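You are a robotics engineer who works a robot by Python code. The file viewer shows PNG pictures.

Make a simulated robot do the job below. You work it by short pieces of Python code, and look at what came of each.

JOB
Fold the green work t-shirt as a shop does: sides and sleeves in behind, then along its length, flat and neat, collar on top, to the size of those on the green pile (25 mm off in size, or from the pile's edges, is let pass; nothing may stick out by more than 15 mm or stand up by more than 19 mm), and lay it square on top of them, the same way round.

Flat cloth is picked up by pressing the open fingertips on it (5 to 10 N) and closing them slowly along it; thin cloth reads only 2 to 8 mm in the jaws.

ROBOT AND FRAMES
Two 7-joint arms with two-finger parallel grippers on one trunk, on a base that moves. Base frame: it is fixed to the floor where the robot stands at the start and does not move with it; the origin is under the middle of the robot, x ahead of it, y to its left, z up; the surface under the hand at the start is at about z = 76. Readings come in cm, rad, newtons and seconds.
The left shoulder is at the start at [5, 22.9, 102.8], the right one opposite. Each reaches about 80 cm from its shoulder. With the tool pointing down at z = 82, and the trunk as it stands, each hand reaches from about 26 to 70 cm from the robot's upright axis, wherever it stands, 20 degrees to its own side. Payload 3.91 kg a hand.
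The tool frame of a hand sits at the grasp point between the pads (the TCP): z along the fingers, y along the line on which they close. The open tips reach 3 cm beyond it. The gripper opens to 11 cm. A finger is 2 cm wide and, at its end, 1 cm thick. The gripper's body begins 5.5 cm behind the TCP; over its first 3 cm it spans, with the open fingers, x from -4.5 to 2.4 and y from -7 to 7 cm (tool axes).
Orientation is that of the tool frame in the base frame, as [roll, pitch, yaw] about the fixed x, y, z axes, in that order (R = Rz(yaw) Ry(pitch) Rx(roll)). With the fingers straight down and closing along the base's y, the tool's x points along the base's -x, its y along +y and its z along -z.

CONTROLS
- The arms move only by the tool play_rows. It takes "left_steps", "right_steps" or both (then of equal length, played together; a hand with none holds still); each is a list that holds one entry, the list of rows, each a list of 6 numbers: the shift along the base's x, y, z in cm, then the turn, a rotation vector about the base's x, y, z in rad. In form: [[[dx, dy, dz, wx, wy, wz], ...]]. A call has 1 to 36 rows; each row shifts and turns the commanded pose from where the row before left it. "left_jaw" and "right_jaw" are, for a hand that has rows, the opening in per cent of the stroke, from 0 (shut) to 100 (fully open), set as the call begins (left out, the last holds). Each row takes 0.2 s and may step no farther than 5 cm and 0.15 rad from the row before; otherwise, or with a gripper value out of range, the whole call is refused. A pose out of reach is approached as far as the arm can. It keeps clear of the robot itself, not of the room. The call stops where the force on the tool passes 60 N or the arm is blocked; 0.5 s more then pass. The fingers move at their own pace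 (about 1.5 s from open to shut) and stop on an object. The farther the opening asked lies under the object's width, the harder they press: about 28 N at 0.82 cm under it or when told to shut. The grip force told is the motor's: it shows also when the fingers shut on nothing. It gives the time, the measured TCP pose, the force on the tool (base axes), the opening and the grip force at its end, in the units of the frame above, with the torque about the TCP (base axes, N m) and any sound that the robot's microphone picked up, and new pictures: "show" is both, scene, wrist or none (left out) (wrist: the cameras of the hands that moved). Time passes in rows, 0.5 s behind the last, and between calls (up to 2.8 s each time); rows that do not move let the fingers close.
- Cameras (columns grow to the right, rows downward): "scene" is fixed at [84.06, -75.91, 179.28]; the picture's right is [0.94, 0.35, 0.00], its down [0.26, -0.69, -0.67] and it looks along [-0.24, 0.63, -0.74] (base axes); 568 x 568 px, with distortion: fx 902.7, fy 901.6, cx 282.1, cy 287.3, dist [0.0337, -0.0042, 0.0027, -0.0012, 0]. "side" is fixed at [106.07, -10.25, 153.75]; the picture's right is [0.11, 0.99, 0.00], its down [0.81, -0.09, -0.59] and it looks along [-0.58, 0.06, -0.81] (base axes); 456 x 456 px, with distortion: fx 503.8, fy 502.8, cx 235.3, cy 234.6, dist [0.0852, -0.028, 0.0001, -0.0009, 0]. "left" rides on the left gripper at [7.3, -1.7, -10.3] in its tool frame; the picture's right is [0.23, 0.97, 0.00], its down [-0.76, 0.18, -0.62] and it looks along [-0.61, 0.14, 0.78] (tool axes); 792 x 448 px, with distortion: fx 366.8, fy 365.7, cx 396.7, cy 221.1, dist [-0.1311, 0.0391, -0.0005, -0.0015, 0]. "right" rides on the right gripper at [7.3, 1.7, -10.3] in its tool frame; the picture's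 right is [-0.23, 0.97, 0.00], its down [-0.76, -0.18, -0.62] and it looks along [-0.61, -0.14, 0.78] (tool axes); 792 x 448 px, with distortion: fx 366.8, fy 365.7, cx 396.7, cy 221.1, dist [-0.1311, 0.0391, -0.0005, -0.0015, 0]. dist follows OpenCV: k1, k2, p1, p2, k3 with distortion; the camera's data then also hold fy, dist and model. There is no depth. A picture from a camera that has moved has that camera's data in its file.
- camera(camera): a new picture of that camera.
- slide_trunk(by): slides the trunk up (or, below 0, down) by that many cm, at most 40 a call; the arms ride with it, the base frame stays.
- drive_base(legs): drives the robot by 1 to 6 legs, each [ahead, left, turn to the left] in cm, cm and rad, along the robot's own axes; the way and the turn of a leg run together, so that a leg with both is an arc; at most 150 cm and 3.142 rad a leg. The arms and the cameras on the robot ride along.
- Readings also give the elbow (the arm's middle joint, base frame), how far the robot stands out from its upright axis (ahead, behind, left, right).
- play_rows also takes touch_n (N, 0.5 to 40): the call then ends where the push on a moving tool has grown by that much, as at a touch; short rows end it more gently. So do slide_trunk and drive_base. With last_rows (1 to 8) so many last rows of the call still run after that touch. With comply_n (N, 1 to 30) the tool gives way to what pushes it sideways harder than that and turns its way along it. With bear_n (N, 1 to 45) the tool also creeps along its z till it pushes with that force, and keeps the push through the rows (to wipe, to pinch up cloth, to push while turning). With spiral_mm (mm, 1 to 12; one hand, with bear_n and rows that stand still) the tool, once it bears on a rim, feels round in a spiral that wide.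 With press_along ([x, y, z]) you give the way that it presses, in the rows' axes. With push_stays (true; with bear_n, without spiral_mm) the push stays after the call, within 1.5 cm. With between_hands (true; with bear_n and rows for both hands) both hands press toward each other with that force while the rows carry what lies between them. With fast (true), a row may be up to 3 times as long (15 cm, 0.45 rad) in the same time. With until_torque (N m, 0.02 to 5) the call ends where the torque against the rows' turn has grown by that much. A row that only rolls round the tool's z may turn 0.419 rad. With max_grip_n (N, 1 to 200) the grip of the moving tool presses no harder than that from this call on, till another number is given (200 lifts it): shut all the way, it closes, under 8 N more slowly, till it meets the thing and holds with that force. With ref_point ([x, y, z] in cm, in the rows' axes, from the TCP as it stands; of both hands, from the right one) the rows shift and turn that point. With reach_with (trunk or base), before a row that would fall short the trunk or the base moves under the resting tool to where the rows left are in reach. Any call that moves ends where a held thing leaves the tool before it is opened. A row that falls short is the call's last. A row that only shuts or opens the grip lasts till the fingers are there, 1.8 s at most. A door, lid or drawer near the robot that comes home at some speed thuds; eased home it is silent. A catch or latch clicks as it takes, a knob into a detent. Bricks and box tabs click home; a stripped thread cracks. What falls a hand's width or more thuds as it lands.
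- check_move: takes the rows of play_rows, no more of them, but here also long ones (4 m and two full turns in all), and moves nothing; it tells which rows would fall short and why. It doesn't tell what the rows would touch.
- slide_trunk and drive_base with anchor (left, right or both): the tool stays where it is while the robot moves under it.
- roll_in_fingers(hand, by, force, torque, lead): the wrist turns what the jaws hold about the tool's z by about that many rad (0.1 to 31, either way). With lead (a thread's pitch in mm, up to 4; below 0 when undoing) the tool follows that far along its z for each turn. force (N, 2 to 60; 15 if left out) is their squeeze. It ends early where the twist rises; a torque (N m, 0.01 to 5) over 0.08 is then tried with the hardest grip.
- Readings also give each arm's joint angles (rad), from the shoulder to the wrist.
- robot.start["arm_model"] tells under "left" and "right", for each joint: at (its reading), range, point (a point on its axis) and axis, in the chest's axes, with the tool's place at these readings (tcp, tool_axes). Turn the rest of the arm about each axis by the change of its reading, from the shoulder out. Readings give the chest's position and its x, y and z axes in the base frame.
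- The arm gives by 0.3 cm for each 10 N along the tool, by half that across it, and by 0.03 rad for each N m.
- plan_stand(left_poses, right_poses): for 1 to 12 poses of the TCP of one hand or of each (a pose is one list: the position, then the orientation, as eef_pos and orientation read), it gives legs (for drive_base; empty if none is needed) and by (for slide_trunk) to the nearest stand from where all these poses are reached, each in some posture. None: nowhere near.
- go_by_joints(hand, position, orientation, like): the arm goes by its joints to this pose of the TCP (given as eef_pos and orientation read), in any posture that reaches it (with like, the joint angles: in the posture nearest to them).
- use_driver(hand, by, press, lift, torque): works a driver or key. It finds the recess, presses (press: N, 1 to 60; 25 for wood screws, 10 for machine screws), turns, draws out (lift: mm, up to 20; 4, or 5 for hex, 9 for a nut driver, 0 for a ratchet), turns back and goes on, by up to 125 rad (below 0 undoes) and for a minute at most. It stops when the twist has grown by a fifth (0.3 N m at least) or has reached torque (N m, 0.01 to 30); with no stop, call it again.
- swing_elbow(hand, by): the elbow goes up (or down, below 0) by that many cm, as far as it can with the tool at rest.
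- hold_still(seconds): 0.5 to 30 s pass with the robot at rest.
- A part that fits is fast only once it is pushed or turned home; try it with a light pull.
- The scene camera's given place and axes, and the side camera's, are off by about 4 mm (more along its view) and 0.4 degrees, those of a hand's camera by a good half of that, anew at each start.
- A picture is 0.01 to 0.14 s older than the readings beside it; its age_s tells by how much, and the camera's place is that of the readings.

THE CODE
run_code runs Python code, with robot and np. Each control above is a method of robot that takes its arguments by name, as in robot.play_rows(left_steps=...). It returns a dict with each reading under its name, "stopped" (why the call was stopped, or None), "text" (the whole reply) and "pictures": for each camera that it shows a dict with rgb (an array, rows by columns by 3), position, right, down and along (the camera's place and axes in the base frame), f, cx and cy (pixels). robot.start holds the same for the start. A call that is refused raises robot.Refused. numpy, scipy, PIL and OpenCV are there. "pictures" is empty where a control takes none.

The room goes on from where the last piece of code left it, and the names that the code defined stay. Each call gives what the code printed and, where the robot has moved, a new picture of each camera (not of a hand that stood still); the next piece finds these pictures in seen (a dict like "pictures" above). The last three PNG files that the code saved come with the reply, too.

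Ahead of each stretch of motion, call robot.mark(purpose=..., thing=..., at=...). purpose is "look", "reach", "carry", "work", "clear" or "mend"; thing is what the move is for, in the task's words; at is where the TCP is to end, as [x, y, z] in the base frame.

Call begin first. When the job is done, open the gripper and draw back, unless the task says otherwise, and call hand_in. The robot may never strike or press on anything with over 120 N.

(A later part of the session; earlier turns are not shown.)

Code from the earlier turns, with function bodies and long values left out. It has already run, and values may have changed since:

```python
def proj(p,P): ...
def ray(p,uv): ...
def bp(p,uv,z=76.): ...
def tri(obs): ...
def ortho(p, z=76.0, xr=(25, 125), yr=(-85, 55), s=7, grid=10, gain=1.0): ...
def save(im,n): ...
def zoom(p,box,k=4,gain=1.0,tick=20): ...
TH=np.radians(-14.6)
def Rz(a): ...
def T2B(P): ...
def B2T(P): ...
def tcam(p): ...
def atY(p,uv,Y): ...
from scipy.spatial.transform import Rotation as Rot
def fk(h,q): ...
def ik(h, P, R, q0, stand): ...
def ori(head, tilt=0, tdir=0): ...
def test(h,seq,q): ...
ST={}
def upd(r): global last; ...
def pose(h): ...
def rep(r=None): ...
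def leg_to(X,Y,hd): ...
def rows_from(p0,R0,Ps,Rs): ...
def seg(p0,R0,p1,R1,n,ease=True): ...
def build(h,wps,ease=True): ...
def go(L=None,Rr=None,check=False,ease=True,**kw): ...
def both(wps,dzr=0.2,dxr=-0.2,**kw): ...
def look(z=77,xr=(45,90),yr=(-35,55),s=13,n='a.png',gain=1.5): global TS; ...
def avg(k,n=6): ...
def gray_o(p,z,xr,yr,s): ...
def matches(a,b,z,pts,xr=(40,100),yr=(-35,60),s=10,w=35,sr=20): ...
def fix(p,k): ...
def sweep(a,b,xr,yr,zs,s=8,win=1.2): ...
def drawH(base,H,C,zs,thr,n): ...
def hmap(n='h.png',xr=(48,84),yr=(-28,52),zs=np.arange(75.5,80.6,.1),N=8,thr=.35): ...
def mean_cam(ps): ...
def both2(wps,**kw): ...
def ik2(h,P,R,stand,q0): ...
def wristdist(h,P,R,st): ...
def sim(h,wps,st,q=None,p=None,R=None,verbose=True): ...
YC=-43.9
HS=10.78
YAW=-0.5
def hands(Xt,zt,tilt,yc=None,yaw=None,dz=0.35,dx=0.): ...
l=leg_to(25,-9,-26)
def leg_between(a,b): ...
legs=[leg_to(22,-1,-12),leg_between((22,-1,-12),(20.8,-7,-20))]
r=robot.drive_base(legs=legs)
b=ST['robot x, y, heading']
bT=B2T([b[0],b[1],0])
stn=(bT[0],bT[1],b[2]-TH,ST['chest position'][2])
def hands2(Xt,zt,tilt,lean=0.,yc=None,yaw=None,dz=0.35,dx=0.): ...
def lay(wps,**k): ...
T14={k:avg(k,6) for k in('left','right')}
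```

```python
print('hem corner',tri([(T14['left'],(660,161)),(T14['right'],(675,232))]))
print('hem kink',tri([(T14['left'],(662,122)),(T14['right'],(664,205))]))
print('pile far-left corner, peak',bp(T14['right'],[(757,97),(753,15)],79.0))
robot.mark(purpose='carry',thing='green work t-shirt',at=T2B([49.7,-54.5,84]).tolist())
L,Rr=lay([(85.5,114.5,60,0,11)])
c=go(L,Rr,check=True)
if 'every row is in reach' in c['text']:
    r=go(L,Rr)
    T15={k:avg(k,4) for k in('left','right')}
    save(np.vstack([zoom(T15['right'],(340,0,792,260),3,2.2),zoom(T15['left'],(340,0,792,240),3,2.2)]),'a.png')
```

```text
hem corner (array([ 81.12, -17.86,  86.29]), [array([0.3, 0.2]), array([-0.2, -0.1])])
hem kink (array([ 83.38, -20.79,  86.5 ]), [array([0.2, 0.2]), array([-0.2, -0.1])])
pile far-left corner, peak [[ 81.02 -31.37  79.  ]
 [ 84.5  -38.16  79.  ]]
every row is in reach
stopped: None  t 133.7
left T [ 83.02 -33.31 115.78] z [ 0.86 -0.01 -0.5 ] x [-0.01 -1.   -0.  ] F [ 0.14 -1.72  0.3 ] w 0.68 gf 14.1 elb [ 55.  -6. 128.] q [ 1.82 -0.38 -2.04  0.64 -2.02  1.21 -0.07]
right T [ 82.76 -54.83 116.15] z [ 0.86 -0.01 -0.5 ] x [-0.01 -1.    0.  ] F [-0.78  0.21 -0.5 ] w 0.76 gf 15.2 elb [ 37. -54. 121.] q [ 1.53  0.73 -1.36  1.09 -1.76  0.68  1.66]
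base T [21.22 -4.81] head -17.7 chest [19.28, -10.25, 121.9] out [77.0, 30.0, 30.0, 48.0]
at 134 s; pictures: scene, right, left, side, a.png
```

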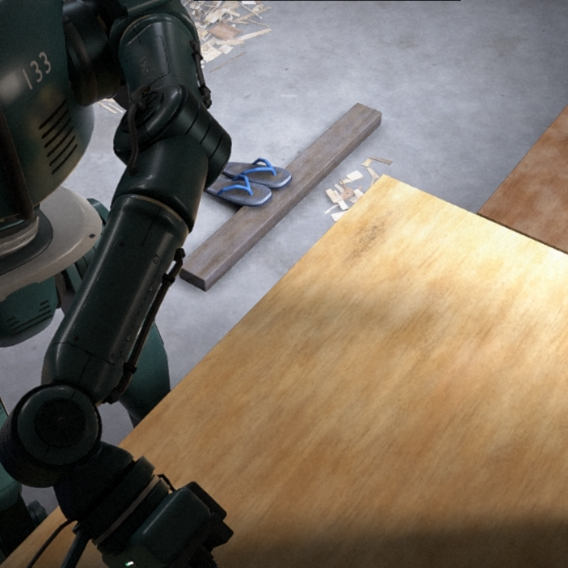

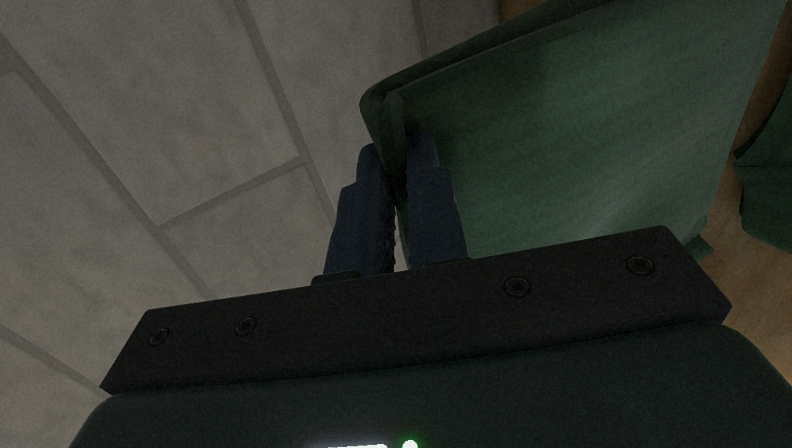

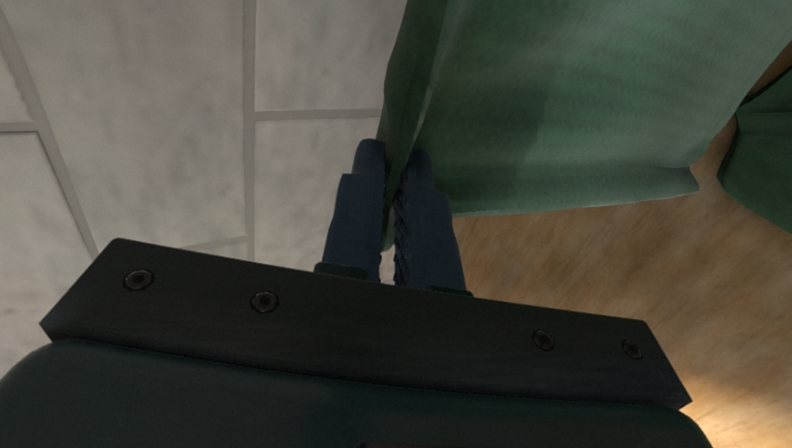

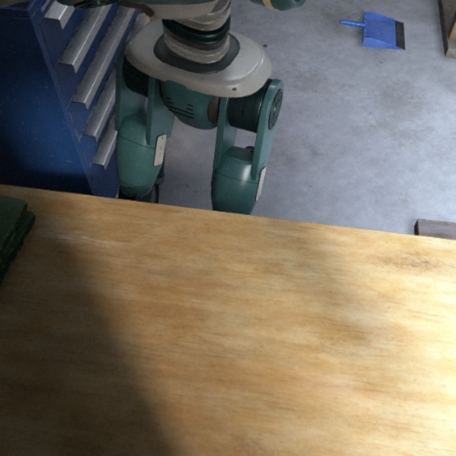

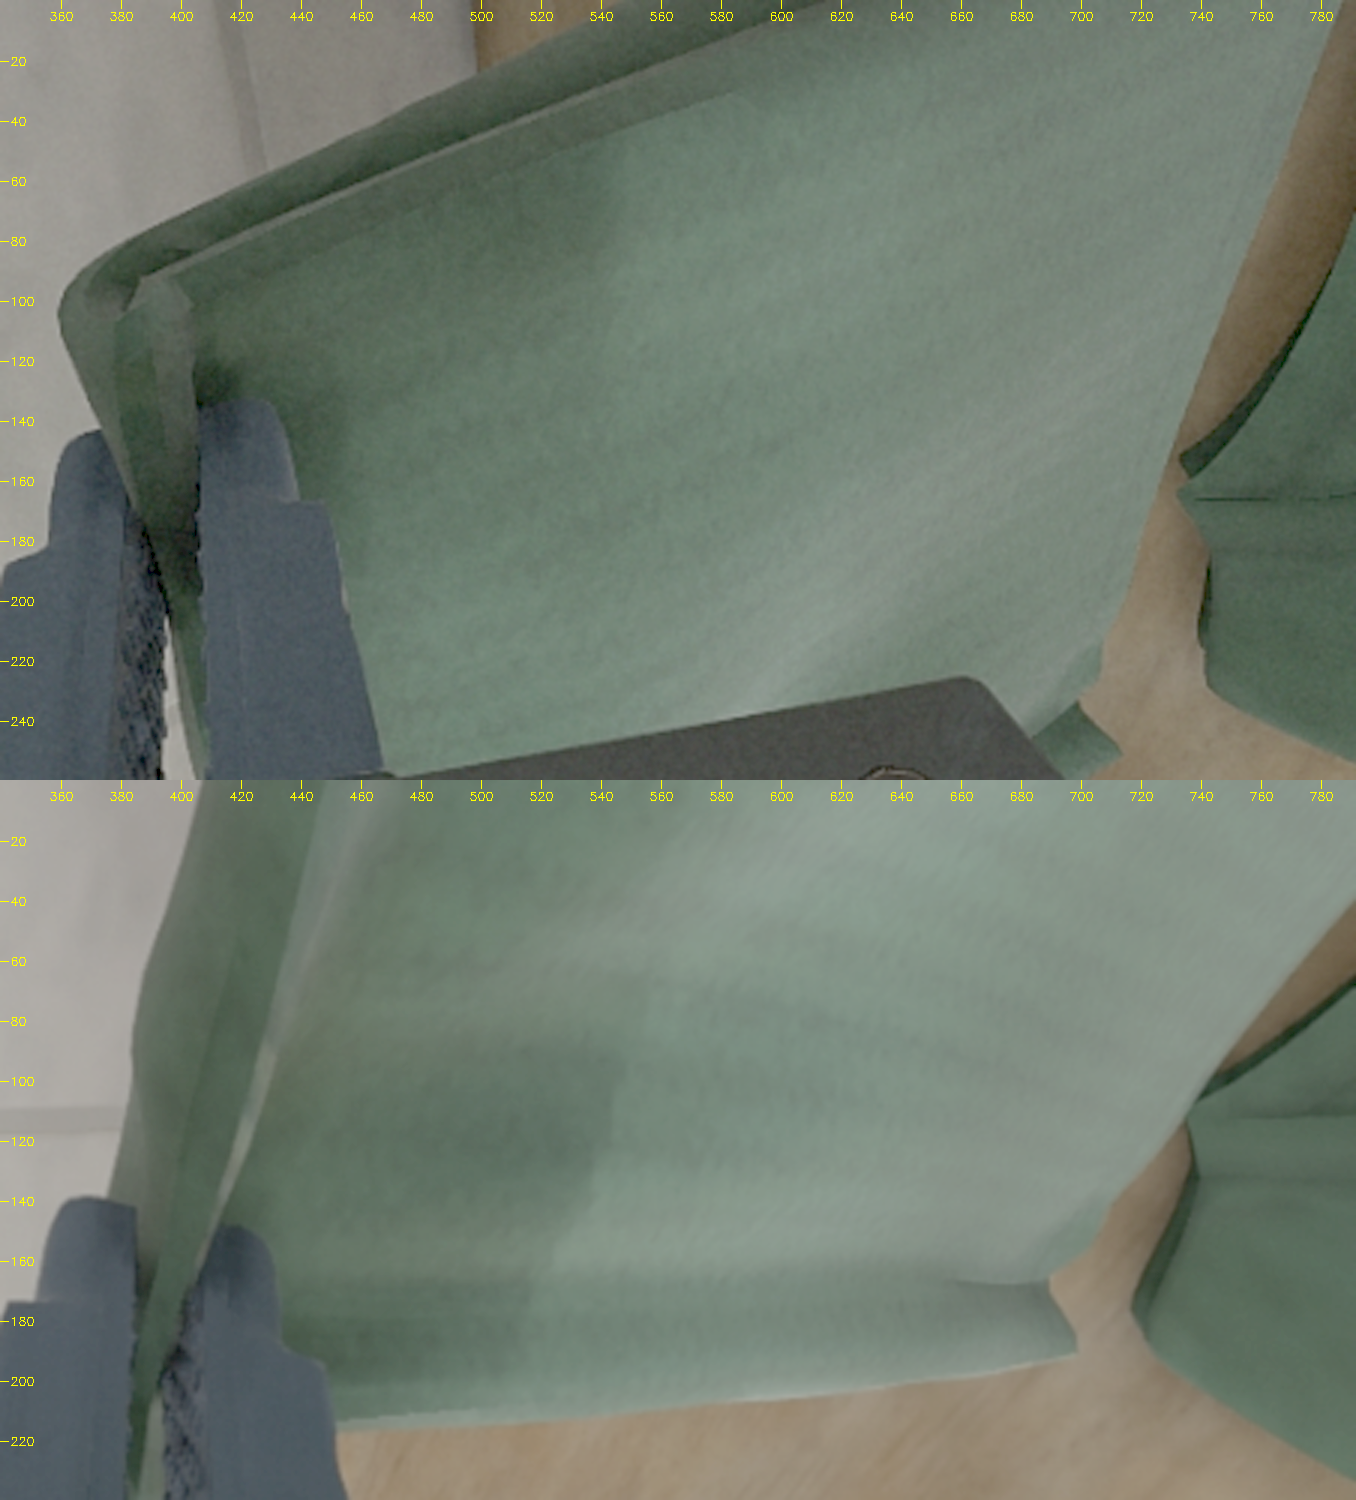

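```python
for nm,a,b in(('hem corner',(698,190),(713,250)),('kink',(705,152),(707,222)),('notch',(689,166),(699,234)),('pile corner',(724,191),(742,228)),('pile peak',(735,111),(733,164))):
    print(nm,tri([(T15['left'],a),(T15['right'],b)]))
# hem edge by epipolar intersection
def edge_pts(pL,ptsL,pR,ptsR):
    out=[];ptsR=np.array(ptsR,float)
    cur=np.array([ptsR[i]*(1-t)+ptsR[i+1]*t for i in range(len(ptsR)-1) for t in np.linspace(0,1,60)])
    for a in ptsL:
        best=min((tri([(pL,a),(pR,b)]) for b in cur),key=lambda o:np.abs(np.array(o[1])).sum())
        out.append(best[0])
    return np.array(out)
print(edge_pts(T15['left'],[(712,139),(737,108),(765,70),(790,40)],T15['right'],[(708,212),(731,150),(750,95),(770,42),(788,0)]))
print('pile far edge (right cam)',bp(T15['right'],[(742,228),(733,164),(760,135),(790,72)],79),'left side',bp(T15['right'],[(790,254)],79),bp(T15['left'],[(724,191),(790,233)],79))
```

```text
hem corner (array([ 81.79, -30.61,  83.14]), [array([-0.6, -0.5]), array([0.7, 0.4])])
kink (array([ 83.28, -33.69,  83.19]), [array([-0.4, -0.3]), array([0.5, 0.2])])
notch (array([ 83.54, -32.05,  83.47]), [array([-0.1, -0.1]), array([0.1, 0.1])])
pile corner (array([ 81.13, -30.45,  77.6 ]), [array([-3.1, -2.4]), array([3.5, 1.6])])
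pile peak (array([ 84.78, -37.03,  76.61]), [array([-0.2, -0.1]), array([0.2, 0.1])])
[[ 83.5  -34.88  83.17]
 [ 82.79 -38.    85.85]
 [ 83.48 -40.87  83.35]
 [ 83.6  -43.01  82.96]]
pile far edge (right cam) [[ 81.2  -31.52  79.  ]
 [ 84.14 -38.41  79.  ]
 [ 82.96 -42.02  79.  ]
 [ 82.83 -47.79  79.  ]] left side [[ 76.78 -30.72  79.  ]] [[ 80.6  -30.73  79.  ]
 [ 74.59 -30.47  79.  ]]
at 134 s; pictures: none, as the robot has not moved
```

```python
w=[(87.6,111.5,74,0,4),(87.3,108.4,74,0,3),(84,107.4,71,0,3),(79,106.2,65,0,4),(74.5,104.1,58,0,4),(70,100.4,50,0,4)]
L,Rr=lay(w)
c=go(L,Rr,check=True)
if 'every row is in reach' in c['text']:
    r=go(L,Rr)
    T16={k:avg(k,4) for k in('left','right')}
    save(np.vstack([zoom(T16['right'],(200,0,792,300),2.4,2.2),zoom(T16['left'],(200,0,792,300),2.4,2.2)]),'a.png')
```

```text
every row is in reach
stopped: None  t 139.3
left T [ 67.71 -33.14 102.13] z [ 0.77 -0.01 -0.64] x [-0.01 -1.    0.  ] F [ 0.09 -1.53  1.  ] w 0.66 gf 14.5 elb [ 57.  -5. 124.] q [ 1.66 -0.33 -1.95  1.19 -2.19  1.49  0.38]
right T [ 67.6  -54.63 102.62] z [ 0.77 -0.01 -0.64] x [-0.02 -1.    0.  ] F [-0.42  0.41 -0.3 ] w 0.74 gf 14.2 elb [ 23. -59. 118.] q [ 1.23  1.17 -1.37  1.7  -2.02  0.63  1.97]
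base T [21.22 -4.81] head -17.7 chest [19.25, -10.27, 122.01] out [62.0, 30.0, 30.0, 57.0]
at 140 s; pictures: scene, right, left, side, a.png
```

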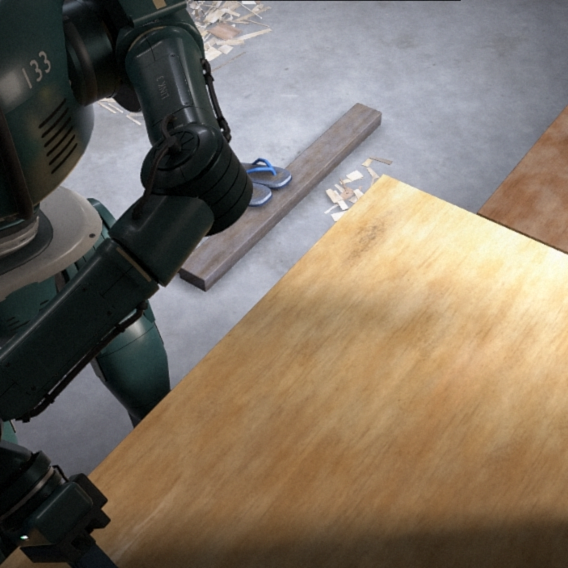

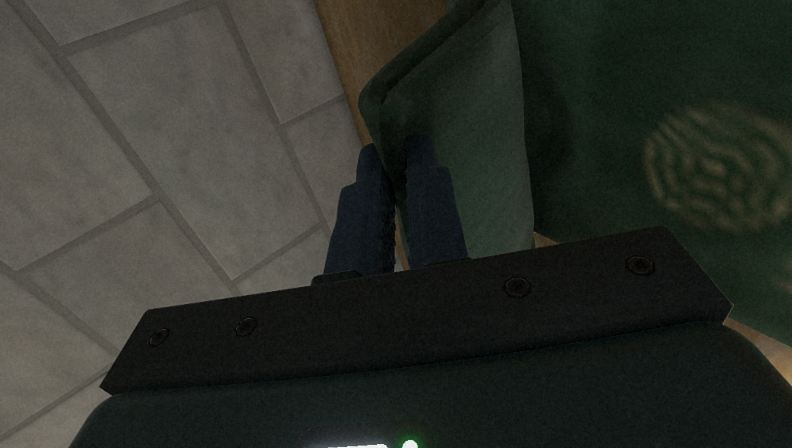

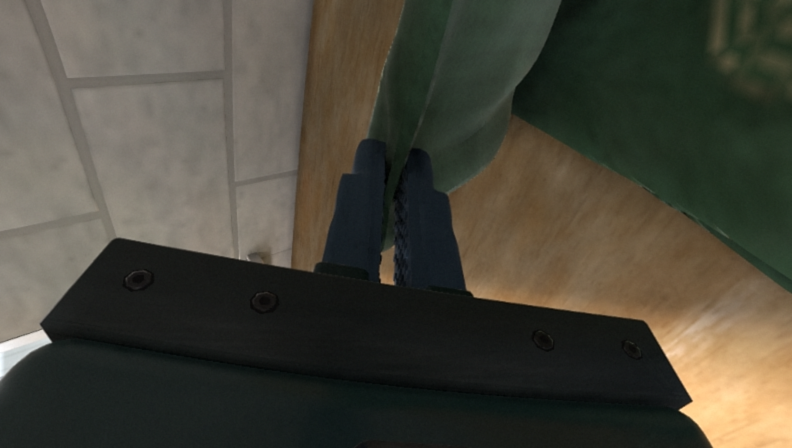

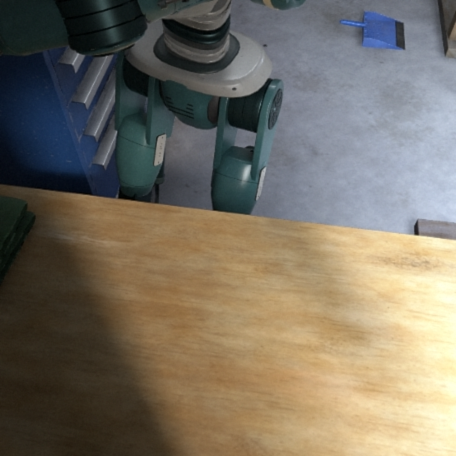

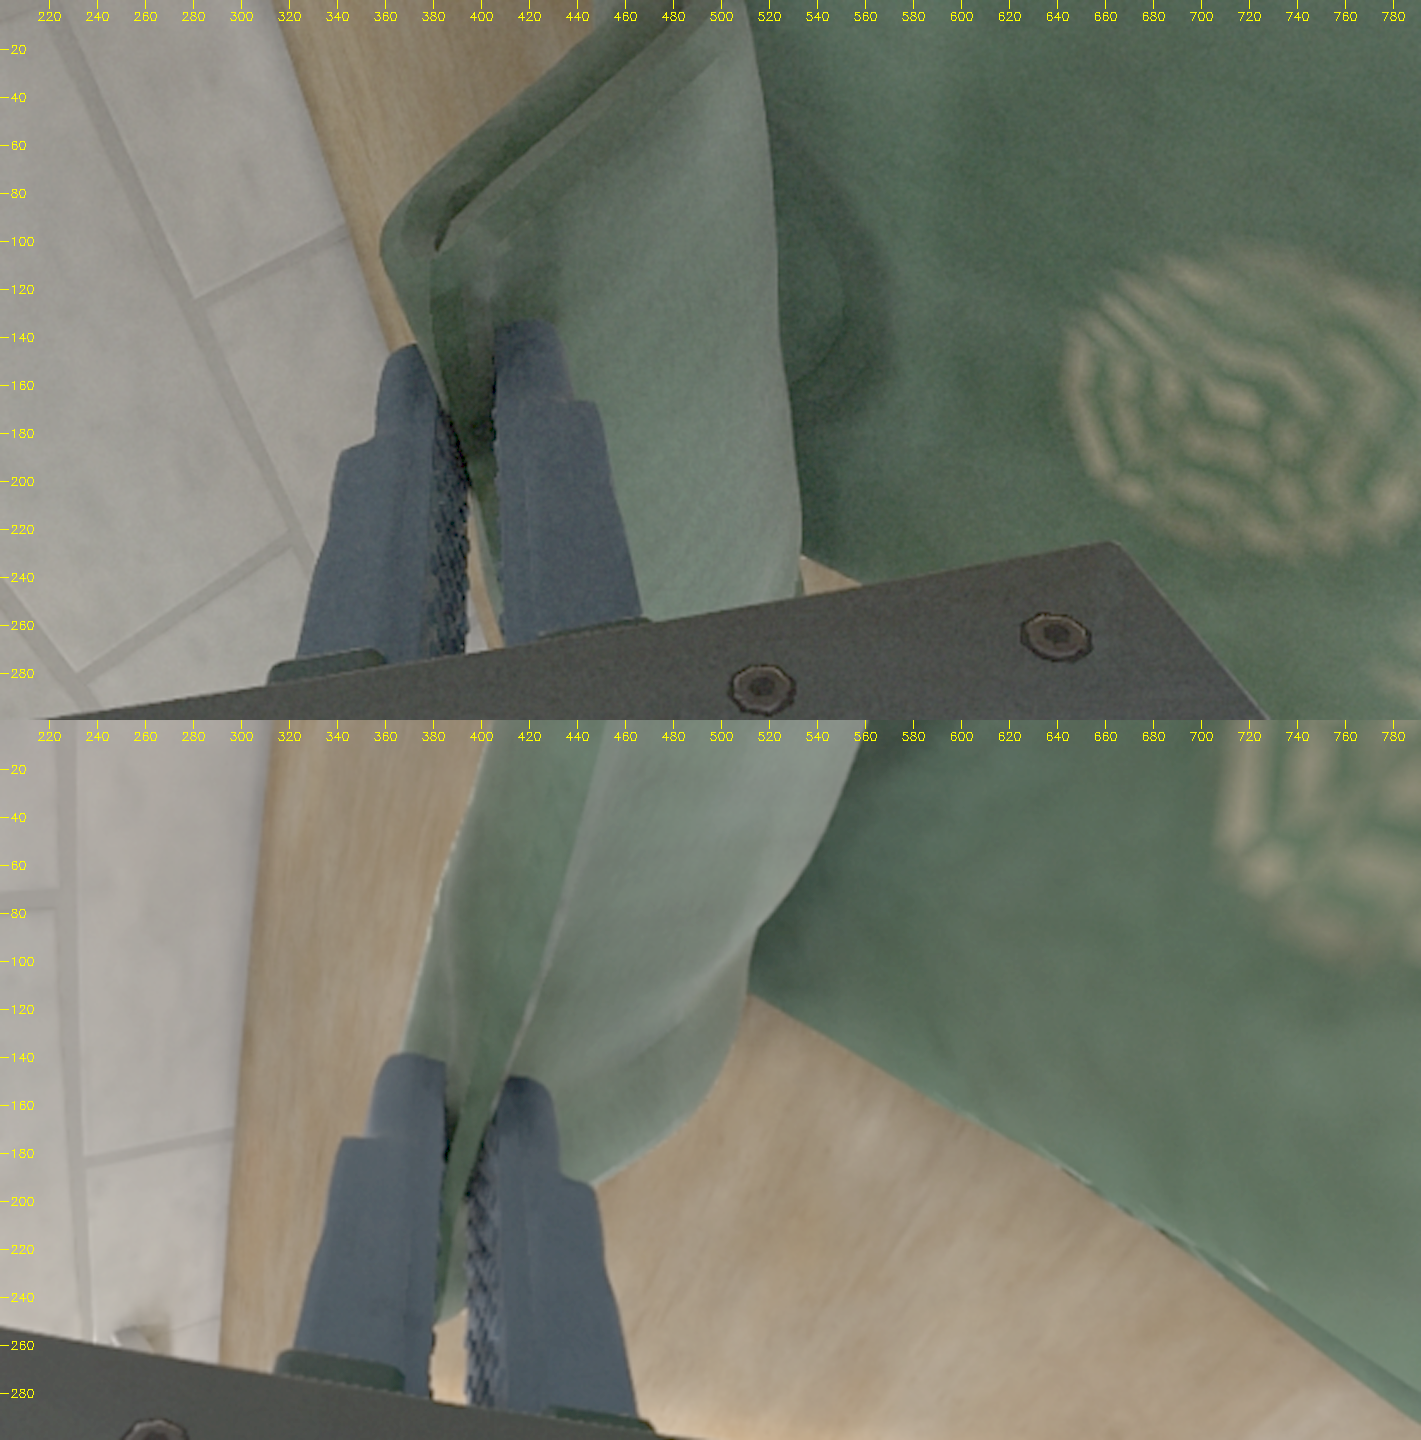

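```python
print('pile left edge (left cam)',bp(T16['left'],[(512,114),(600,163),(700,218),(790,280)],79.0))
print('pile left edge (right cam)',bp(T16['right'],[(535,232),(560,244),(735,322),(790,348)],79.0))
print('logo (right cam)',bp(T16['right'],[(712,167)],79.0))
for z in(81,83,85): print('bulge',z,bp(T16['left'],[(495,158),(510,125),(450,192)],z).round(1).tolist())
save(np.hstack([ortho(T16['right'],z=79,xr=(45,90),yr=(-62,-22),s=15,gain=2.2,grid=5),ortho(T16['left'],z=79,xr=(45,90),yr=(-62,-22),s=15,gain=2.2,grid=5)]),'a.png')
```

```text
pile left edge (left cam) [[ 77.25 -30.59  79.  ]
 [ 68.04 -30.71  79.  ]
 [ 59.85 -31.05  79.  ]
 [ 53.57 -30.53  79.  ]]
pile left edge (right cam) [[ 78.23 -30.94  79.  ]
 [ 74.83 -30.79  79.  ]
 [ 57.3  -30.84  79.  ]
 [ 53.65 -30.63  79.  ]]
logo (right cam) [[ 62.79 -44.95  79.  ]]
bulge 81 [[76.1, -26.8, 81.0], [76.0, -30.3, 81.0], [79.4, -20.7, 81.0]]
bulge 83 [[75.0, -27.8, 83.0], [74.9, -31.0, 83.0], [78.1, -22.1, 83.0]]
bulge 85 [[74.0, -28.7, 85.0], [73.9, -31.7, 85.0], [76.8, -23.4, 85.0]]
at 140 s; pictures: a.png
```

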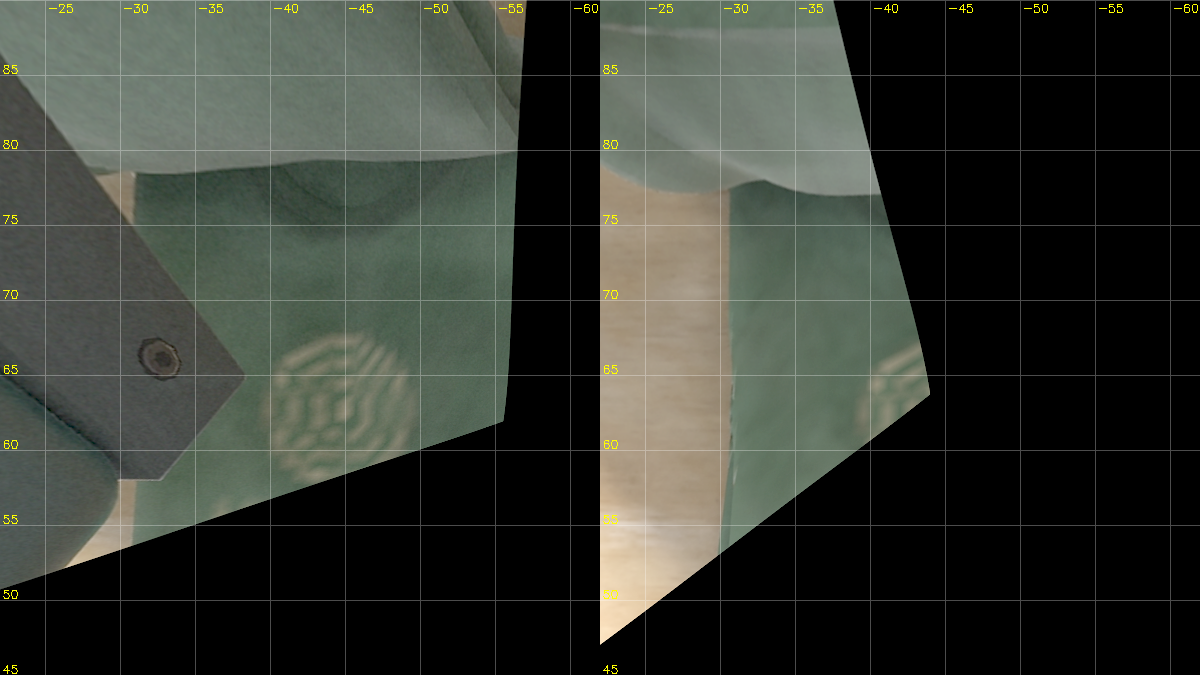

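```python
YC=-44.3
w=[(62,92.5,42,5,7),(56.5,86.6,35,9,5),(53.6,83.6,31,11,4)]
L,Rr=lay(w)
sim('right',Rr,stn)
c=go(L,Rr,check=True)
if 'every row is in reach' in c['text']:
    r=go(L,Rr)
    T17={k:avg(k,4) for k in('left','right','side')}
    save(np.vstack([zoom(T17['right'],(0,0,792,320),1.8,2.2),zoom(T17['left'],(0,0,792,320),1.8,2.2)]),'a.png')
    save(zoom(T17['side'],(0,100,160,340),4,2.0),'b.png')
```

```text
right [ 59.9  -55.03  94.9 ] err 0.0 [ 1.12  1.31 -1.45  1.81 -2.03  0.58  1.96] elb [ 19. -59. 118.]
right [ 54.69 -54.98  89.23] err 0.0 [ 1.03  1.36 -1.52  1.84 -2.06  0.56  1.97] elb [ 17. -59. 118.]
right [ 51.96 -54.96  86.35] err 0.0 [ 0.99  1.37 -1.56  1.83 -2.08  0.55  1.97] elb [ 16. -59. 118.]
every row is in reach
stopped: None  t 143.9
left T [ 52.25 -32.77  86.  ] z [ 0.5  -0.2  -0.84] x [-0.11 -0.98  0.16] F [-0.08 -1.67  0.4 ] w 0.64 gf 14.3 elb [ 55.  -4. 114.] q [ 1.3  -0.34 -2.01  1.38 -2.35  1.34  0.66]
right T [ 51.96 -54.99  86.35] z [ 0.51  0.   -0.86] x [-0. -1. -0.] F [ 0.31  0.8  -0.1 ] w 0.72 gf 14.5 elb [ 17. -59. 118.] q [ 0.99  1.38 -1.56  1.84 -2.08  0.55  1.97]
base T [21.22 -4.81] head -17.7 chest [19.26, -10.26, 122.01] out [47.0, 30.0, 30.0, 59.0]
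at 144 s; pictures: scene, right, left, side, a.png, b.png
```

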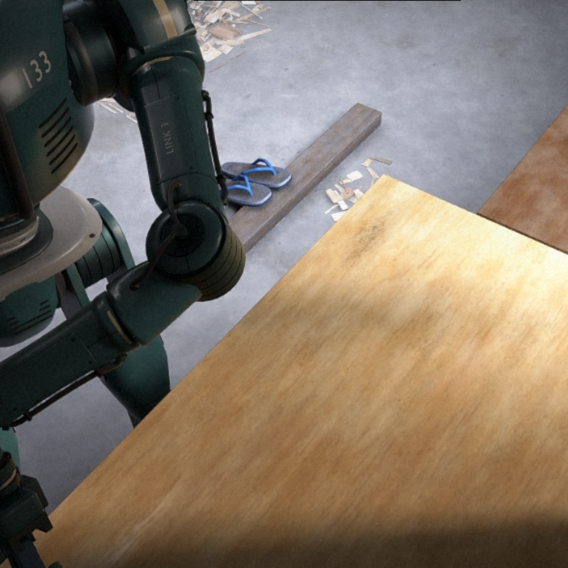

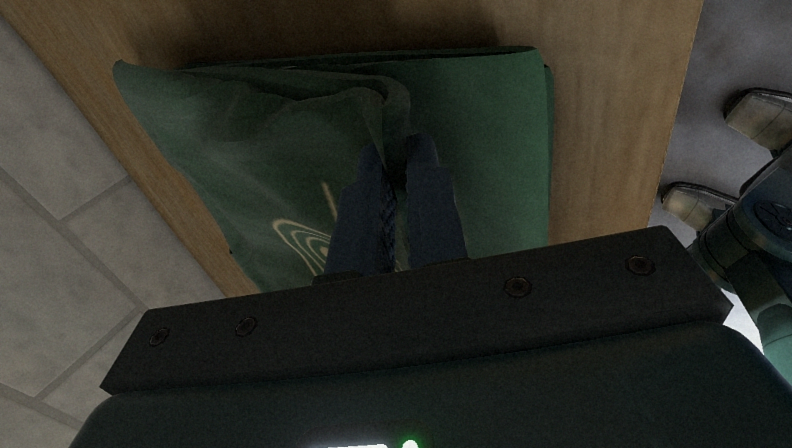

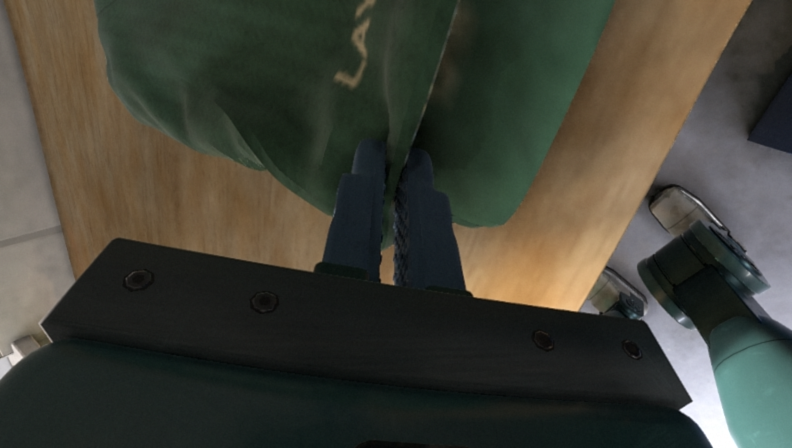

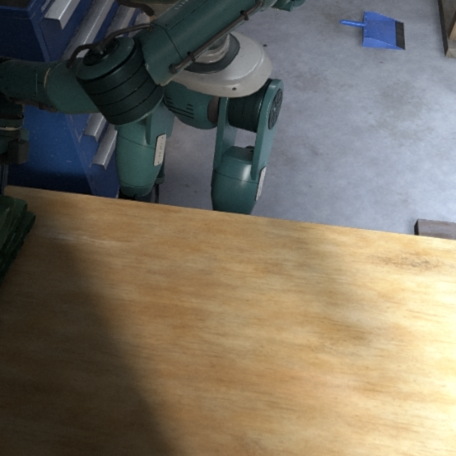

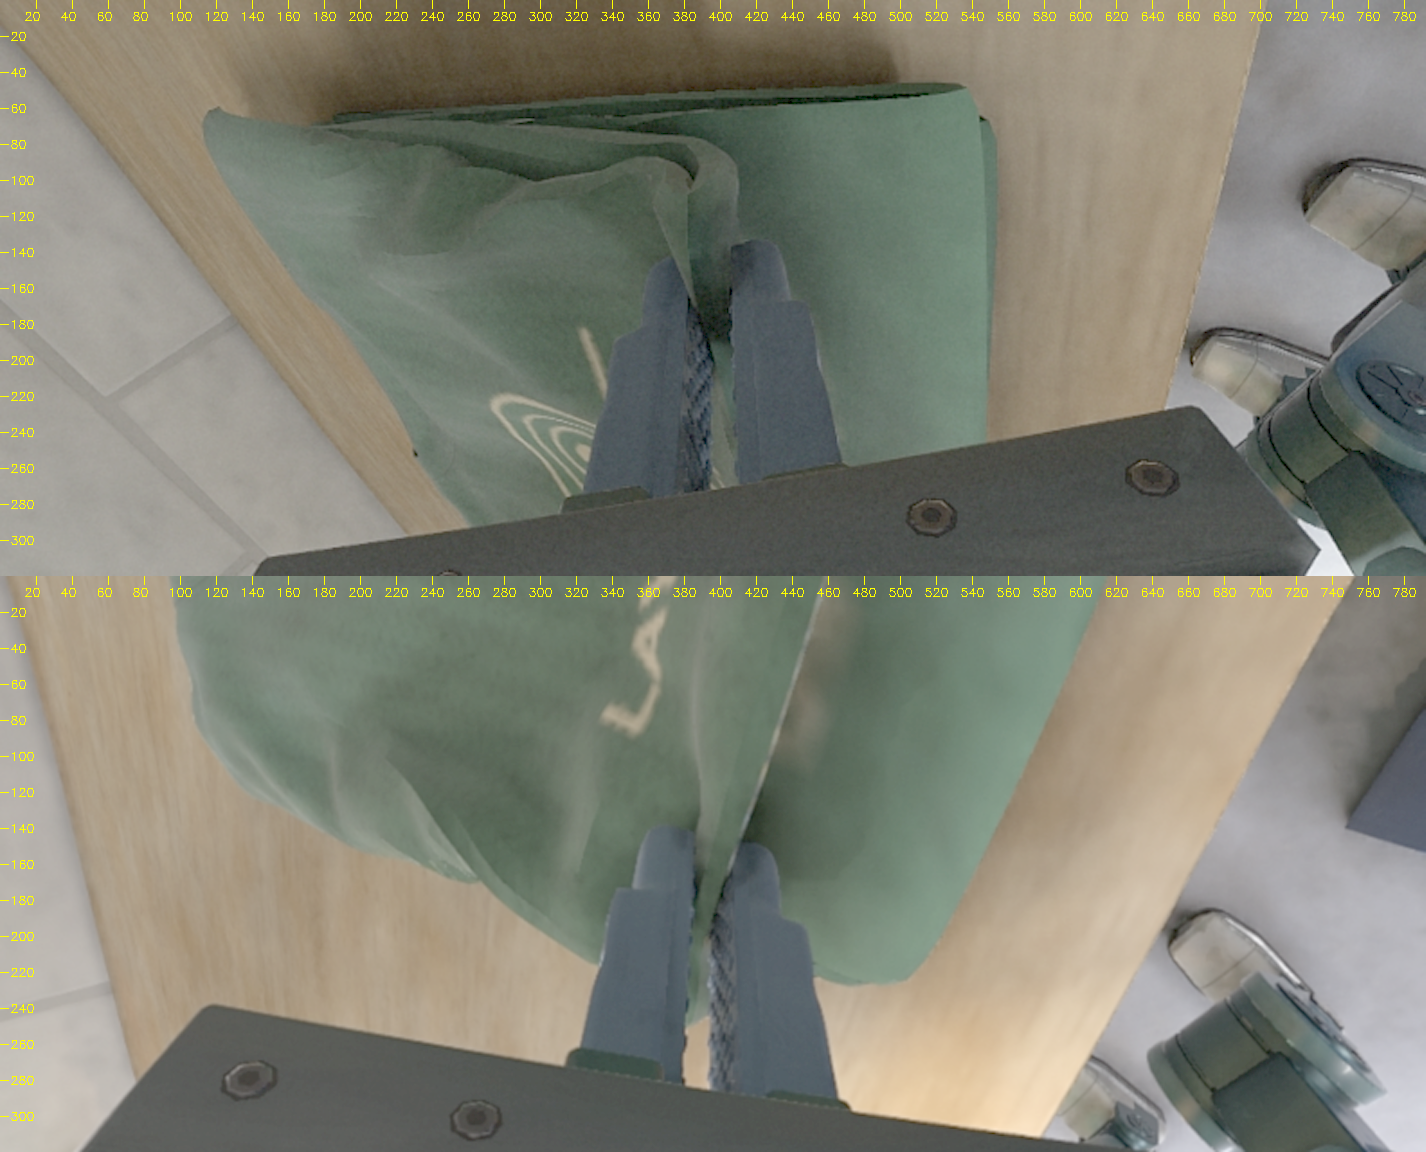

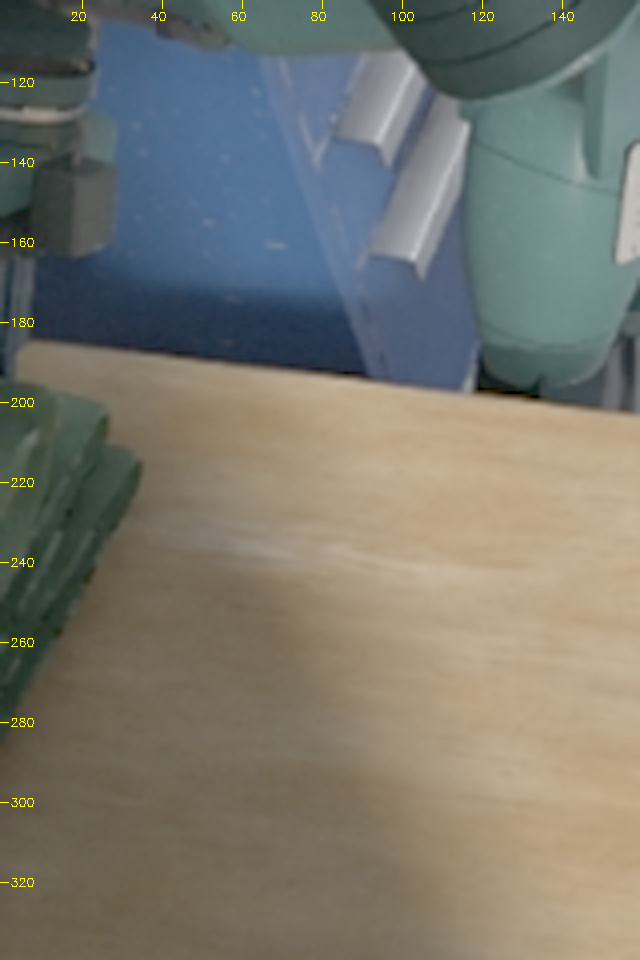

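```python
print('pile near edge R',bp(T17['right'],[(543,60),(548,150),(547,235)],78.3))
print('pile right edge R',bp(T17['right'],[(520,53),(400,62),(200,68)],79.0))
print('pile near edge L',bp(T17['left'],[(510,219),(560,120),(610,5)],78.3))
print('pile left edge L',bp(T17['left'],[(495,226),(460,223)],78.8))
for z in(80,81,82,83): print(z,'far right corner',bp(T17['right'],[(117,62),(230,251)],z).round(1).tolist(),'left',bp(T17['left'],[(108,75),(135,118),(255,168),(330,213)],z).round(1).tolist())
print('L letter',bp(T17['left'],[(337,77)],81.5),'line end',bp(T17['right'],[(324,183)],81.3))
save(np.hstack([ortho(T17['right'],z=81,xr=(44,94),yr=(-64,-22),s=16,gain=2.2,grid=5),ortho(T17['left'],z=81,xr=(44,94),yr=(-64,-22),s=16,gain=2.2,grid=5)]),'a.png')
save(zoom(avg('right',10),(90,30,440,290),4,2.4),'b.png')
save(zoom(avg('left',10),(80,0,420,240),4,2.2),'c.png')
```

```text
pile near edge R [[ 48.82 -57.18  78.3 ]
 [ 48.62 -52.89  78.3 ]
 [ 48.57 -47.4   78.3 ]]
pile right edge R [[ 49.57 -57.71  79.  ]
 [ 55.35 -57.63  79.  ]
 [ 72.65 -58.71  79.  ]]
pile near edge L [[ 49.1  -31.04  78.3 ]
 [ 48.59 -36.49  78.3 ]
 [ 48.31 -41.55  78.3 ]]
pile left edge L [[ 49.65 -30.56  78.8 ]
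 [ 51.45 -29.94  78.8 ]]
80 far right corner [[83.5, -60.7, 80.0], [86.0, -36.7, 80.0]] left [[84.6, -30.7, 80.0], [80.5, -27.9, 80.0], [65.5, -28.4, 80.0], [59.0, -27.7, 80.0]]
81 far right corner [[80.8, -60.8, 81.0], [83.1, -38.5, 81.0]] left [[82.4, -31.1, 81.0], [78.6, -28.5, 81.0], [64.4, -29.0, 81.0], [58.3, -28.4, 81.0]]
82 far right corner [[78.1, -60.9, 82.0], [80.3, -40.3, 82.0]] left [[80.2, -31.6, 82.0], [76.6, -29.1, 82.0], [63.4, -29.5, 82.0], [57.6, -29.0, 82.0]]
83 far right corner [[75.4, -61.0, 83.0], [77.4, -42.1, 83.0]] left [[78.0, -32.0, 83.0], [74.6, -29.7, 83.0], [62.3, -30.1, 83.0], [56.9, -29.6, 83.0]]
L letter [[ 58.79 -35.8   81.5 ]] line end [[ 61.38 -51.28  81.3 ]]
at 144 s; pictures: a.png, b.png, c.png
```

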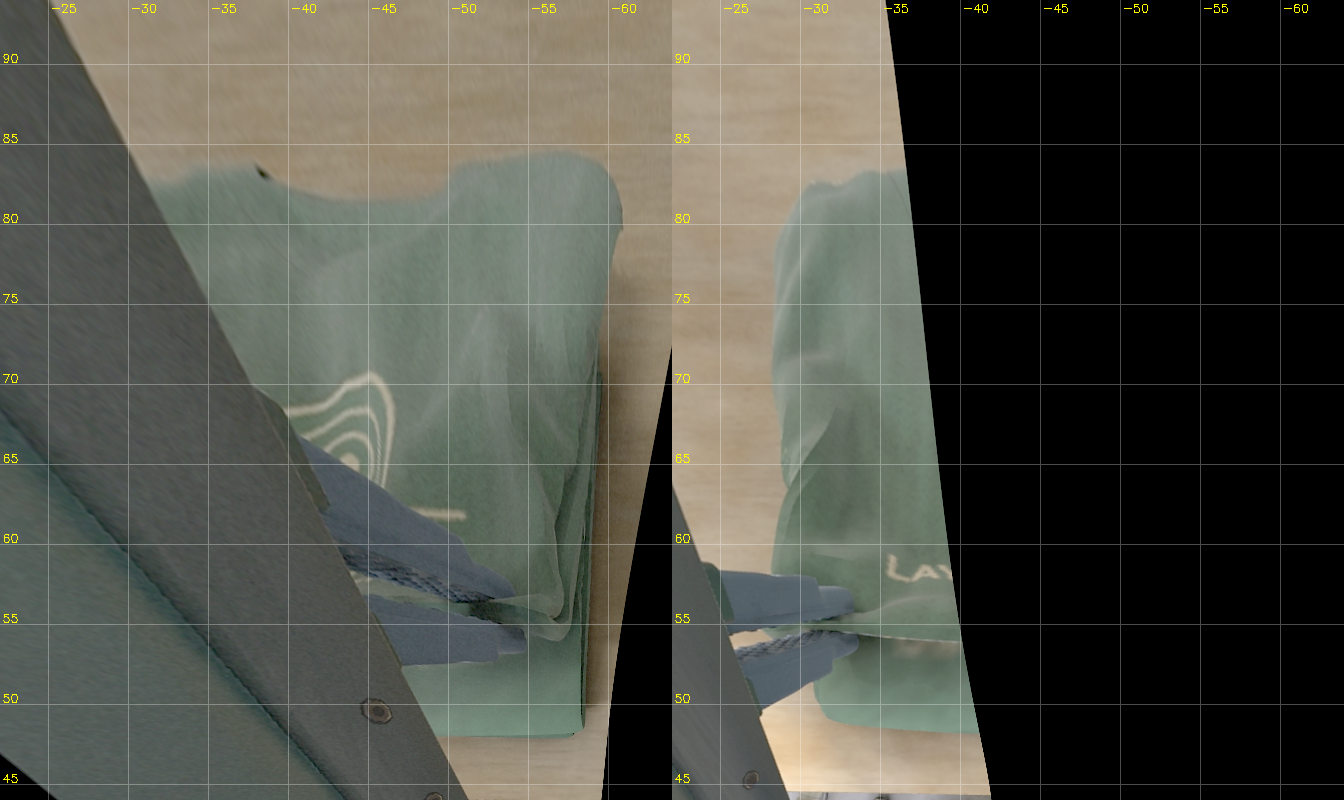

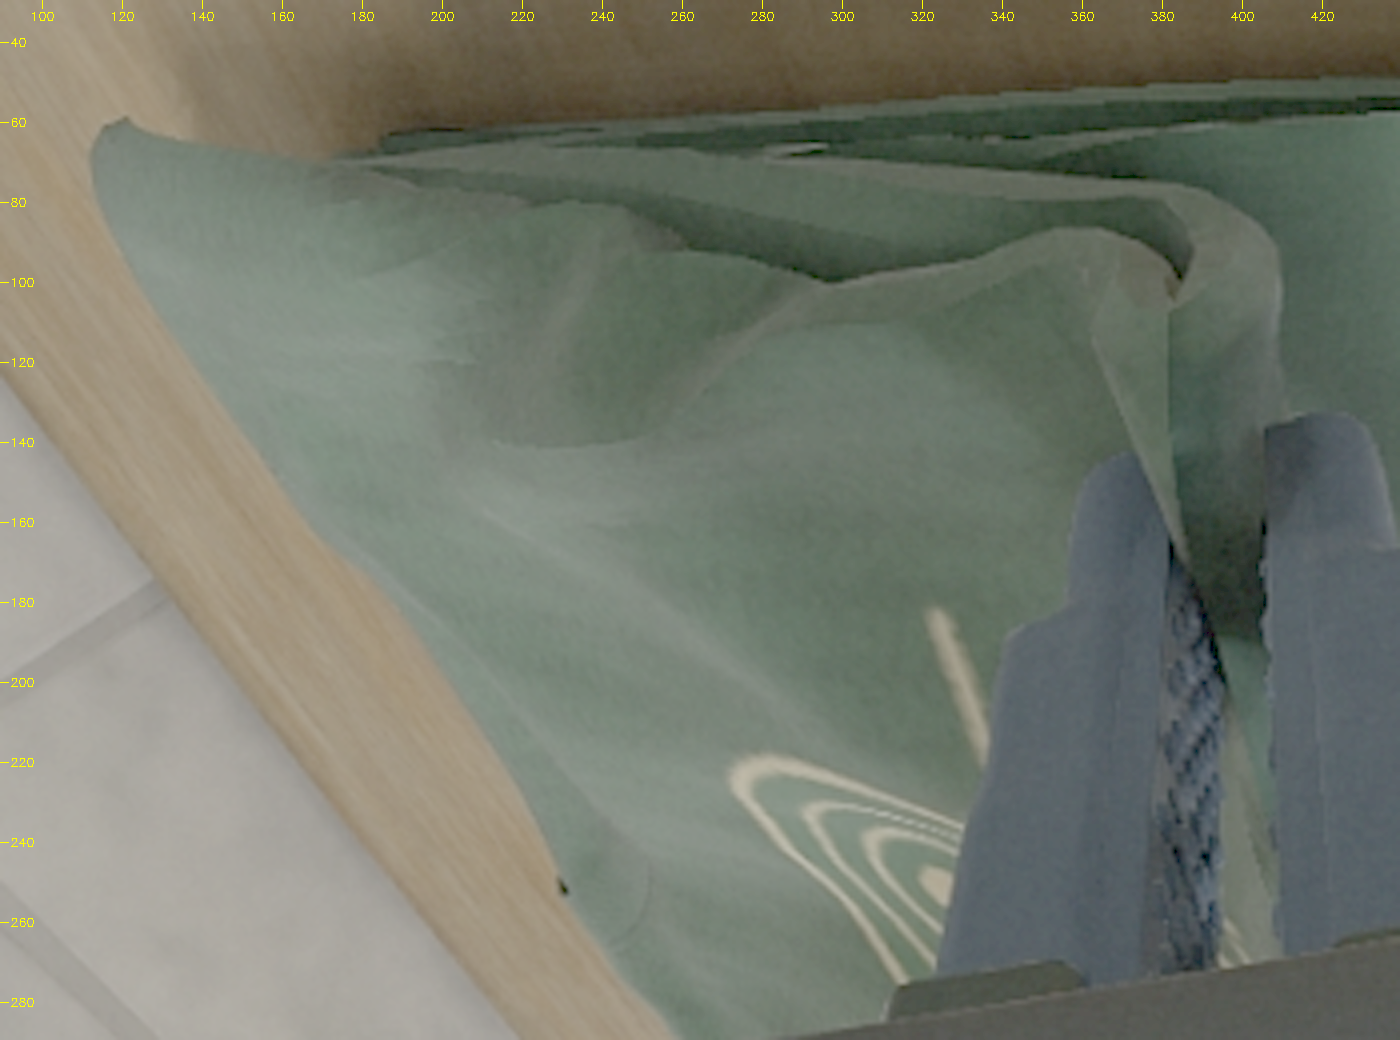

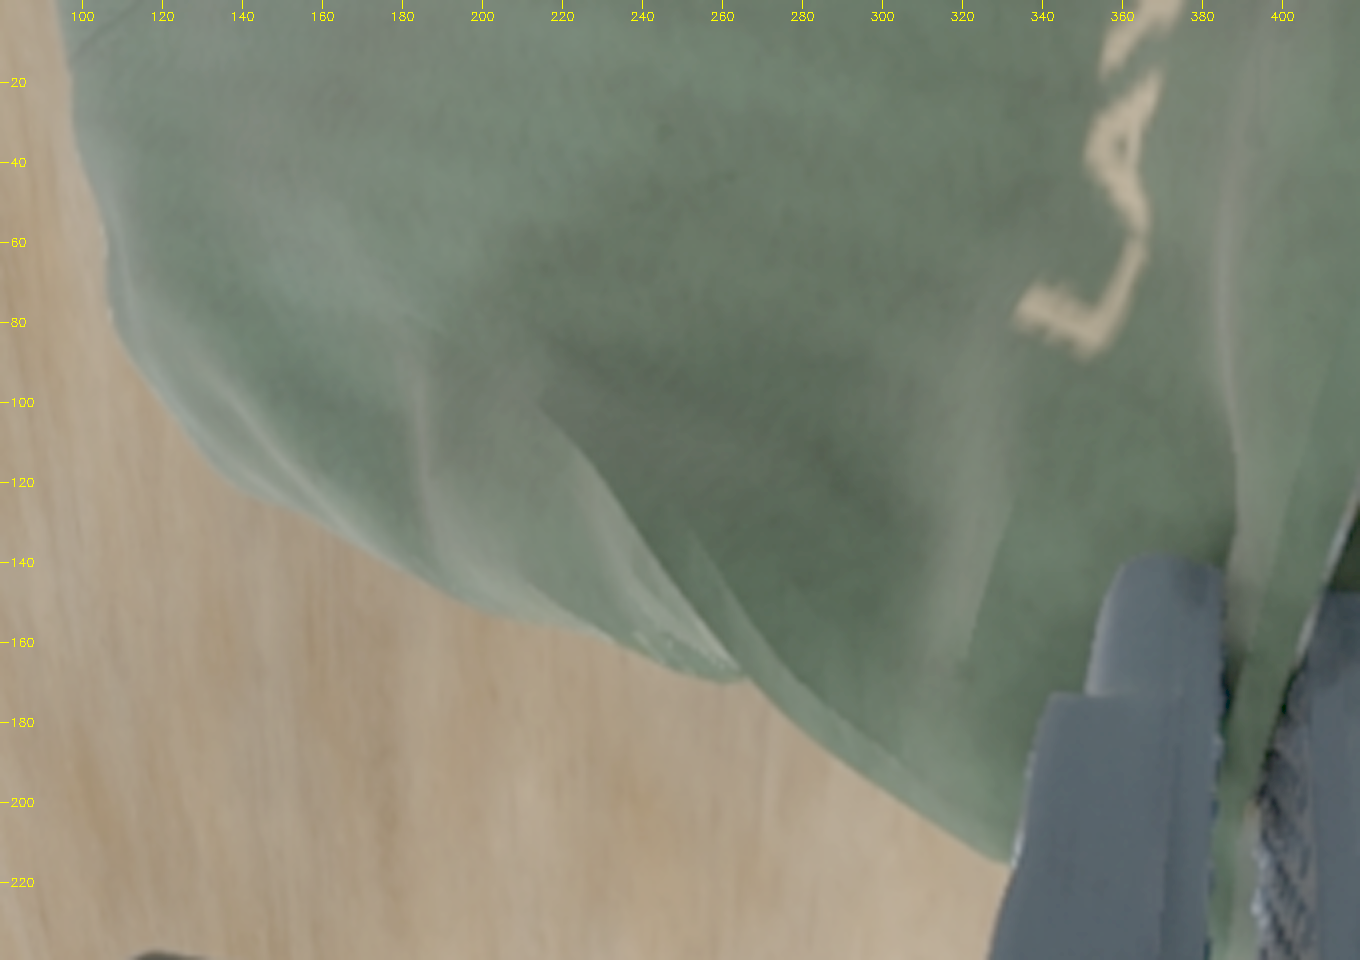

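```python
w=[(52.0,82.2,29,12,3),(50.8,81.3,28,13,3)]
L,Rr=lay(w)
c=go(L,Rr,check=True)
if 'every row is in reach' in c['text']:
    r=go(L,Rr)
    T18={k:avg(k,8) for k in('left','right','side')}
    save(np.hstack([ortho(T18['right'],z=81,xr=(44,94),yr=(-64,-22),s=16,gain=2.2,grid=5),ortho(T18['left'],z=81,xr=(44,94),yr=(-64,-22),s=16,gain=2.2,grid=5)]),'a.png')
    save(np.vstack([zoom(T18['right'],(40,20,560,300),2.7,2.3),zoom(T18['left'],(20,0,540,260),2.7,2.1)]),'b.png')
    save(zoom(T18['side'],(0,160,80,320),6,2.0),'c.png')
```

```text
every row is in reach
stopped: None  t 145.3
left T [ 49.59 -32.72  83.78] z [ 0.46 -0.23 -0.86] x [-0.11 -0.97  0.2 ] F [ 1.98 -1.24  4.  ] w 0.7 gf 16.2 elb [ 55.  -4. 112.] q [ 1.24 -0.35 -2.04  1.38 -2.39  1.31  0.71]
right T [ 49.49 -54.94  84.38] z [ 0.47 -0.   -0.88] x [-0.01 -1.   -0.  ] F [2.57 0.46 4.1 ] w 0.76 gf 15.6 elb [ 16. -59. 118.] q [ 0.94  1.4  -1.58  1.85 -2.11  0.54  1.99]
base T [21.22 -4.81] head -17.5 chest [19.26, -10.22, 122.02] out [45.0, 30.0, 30.0, 59.0]
at 146 s; pictures: scene, right, left, side, a.png, b.png, c.png
```

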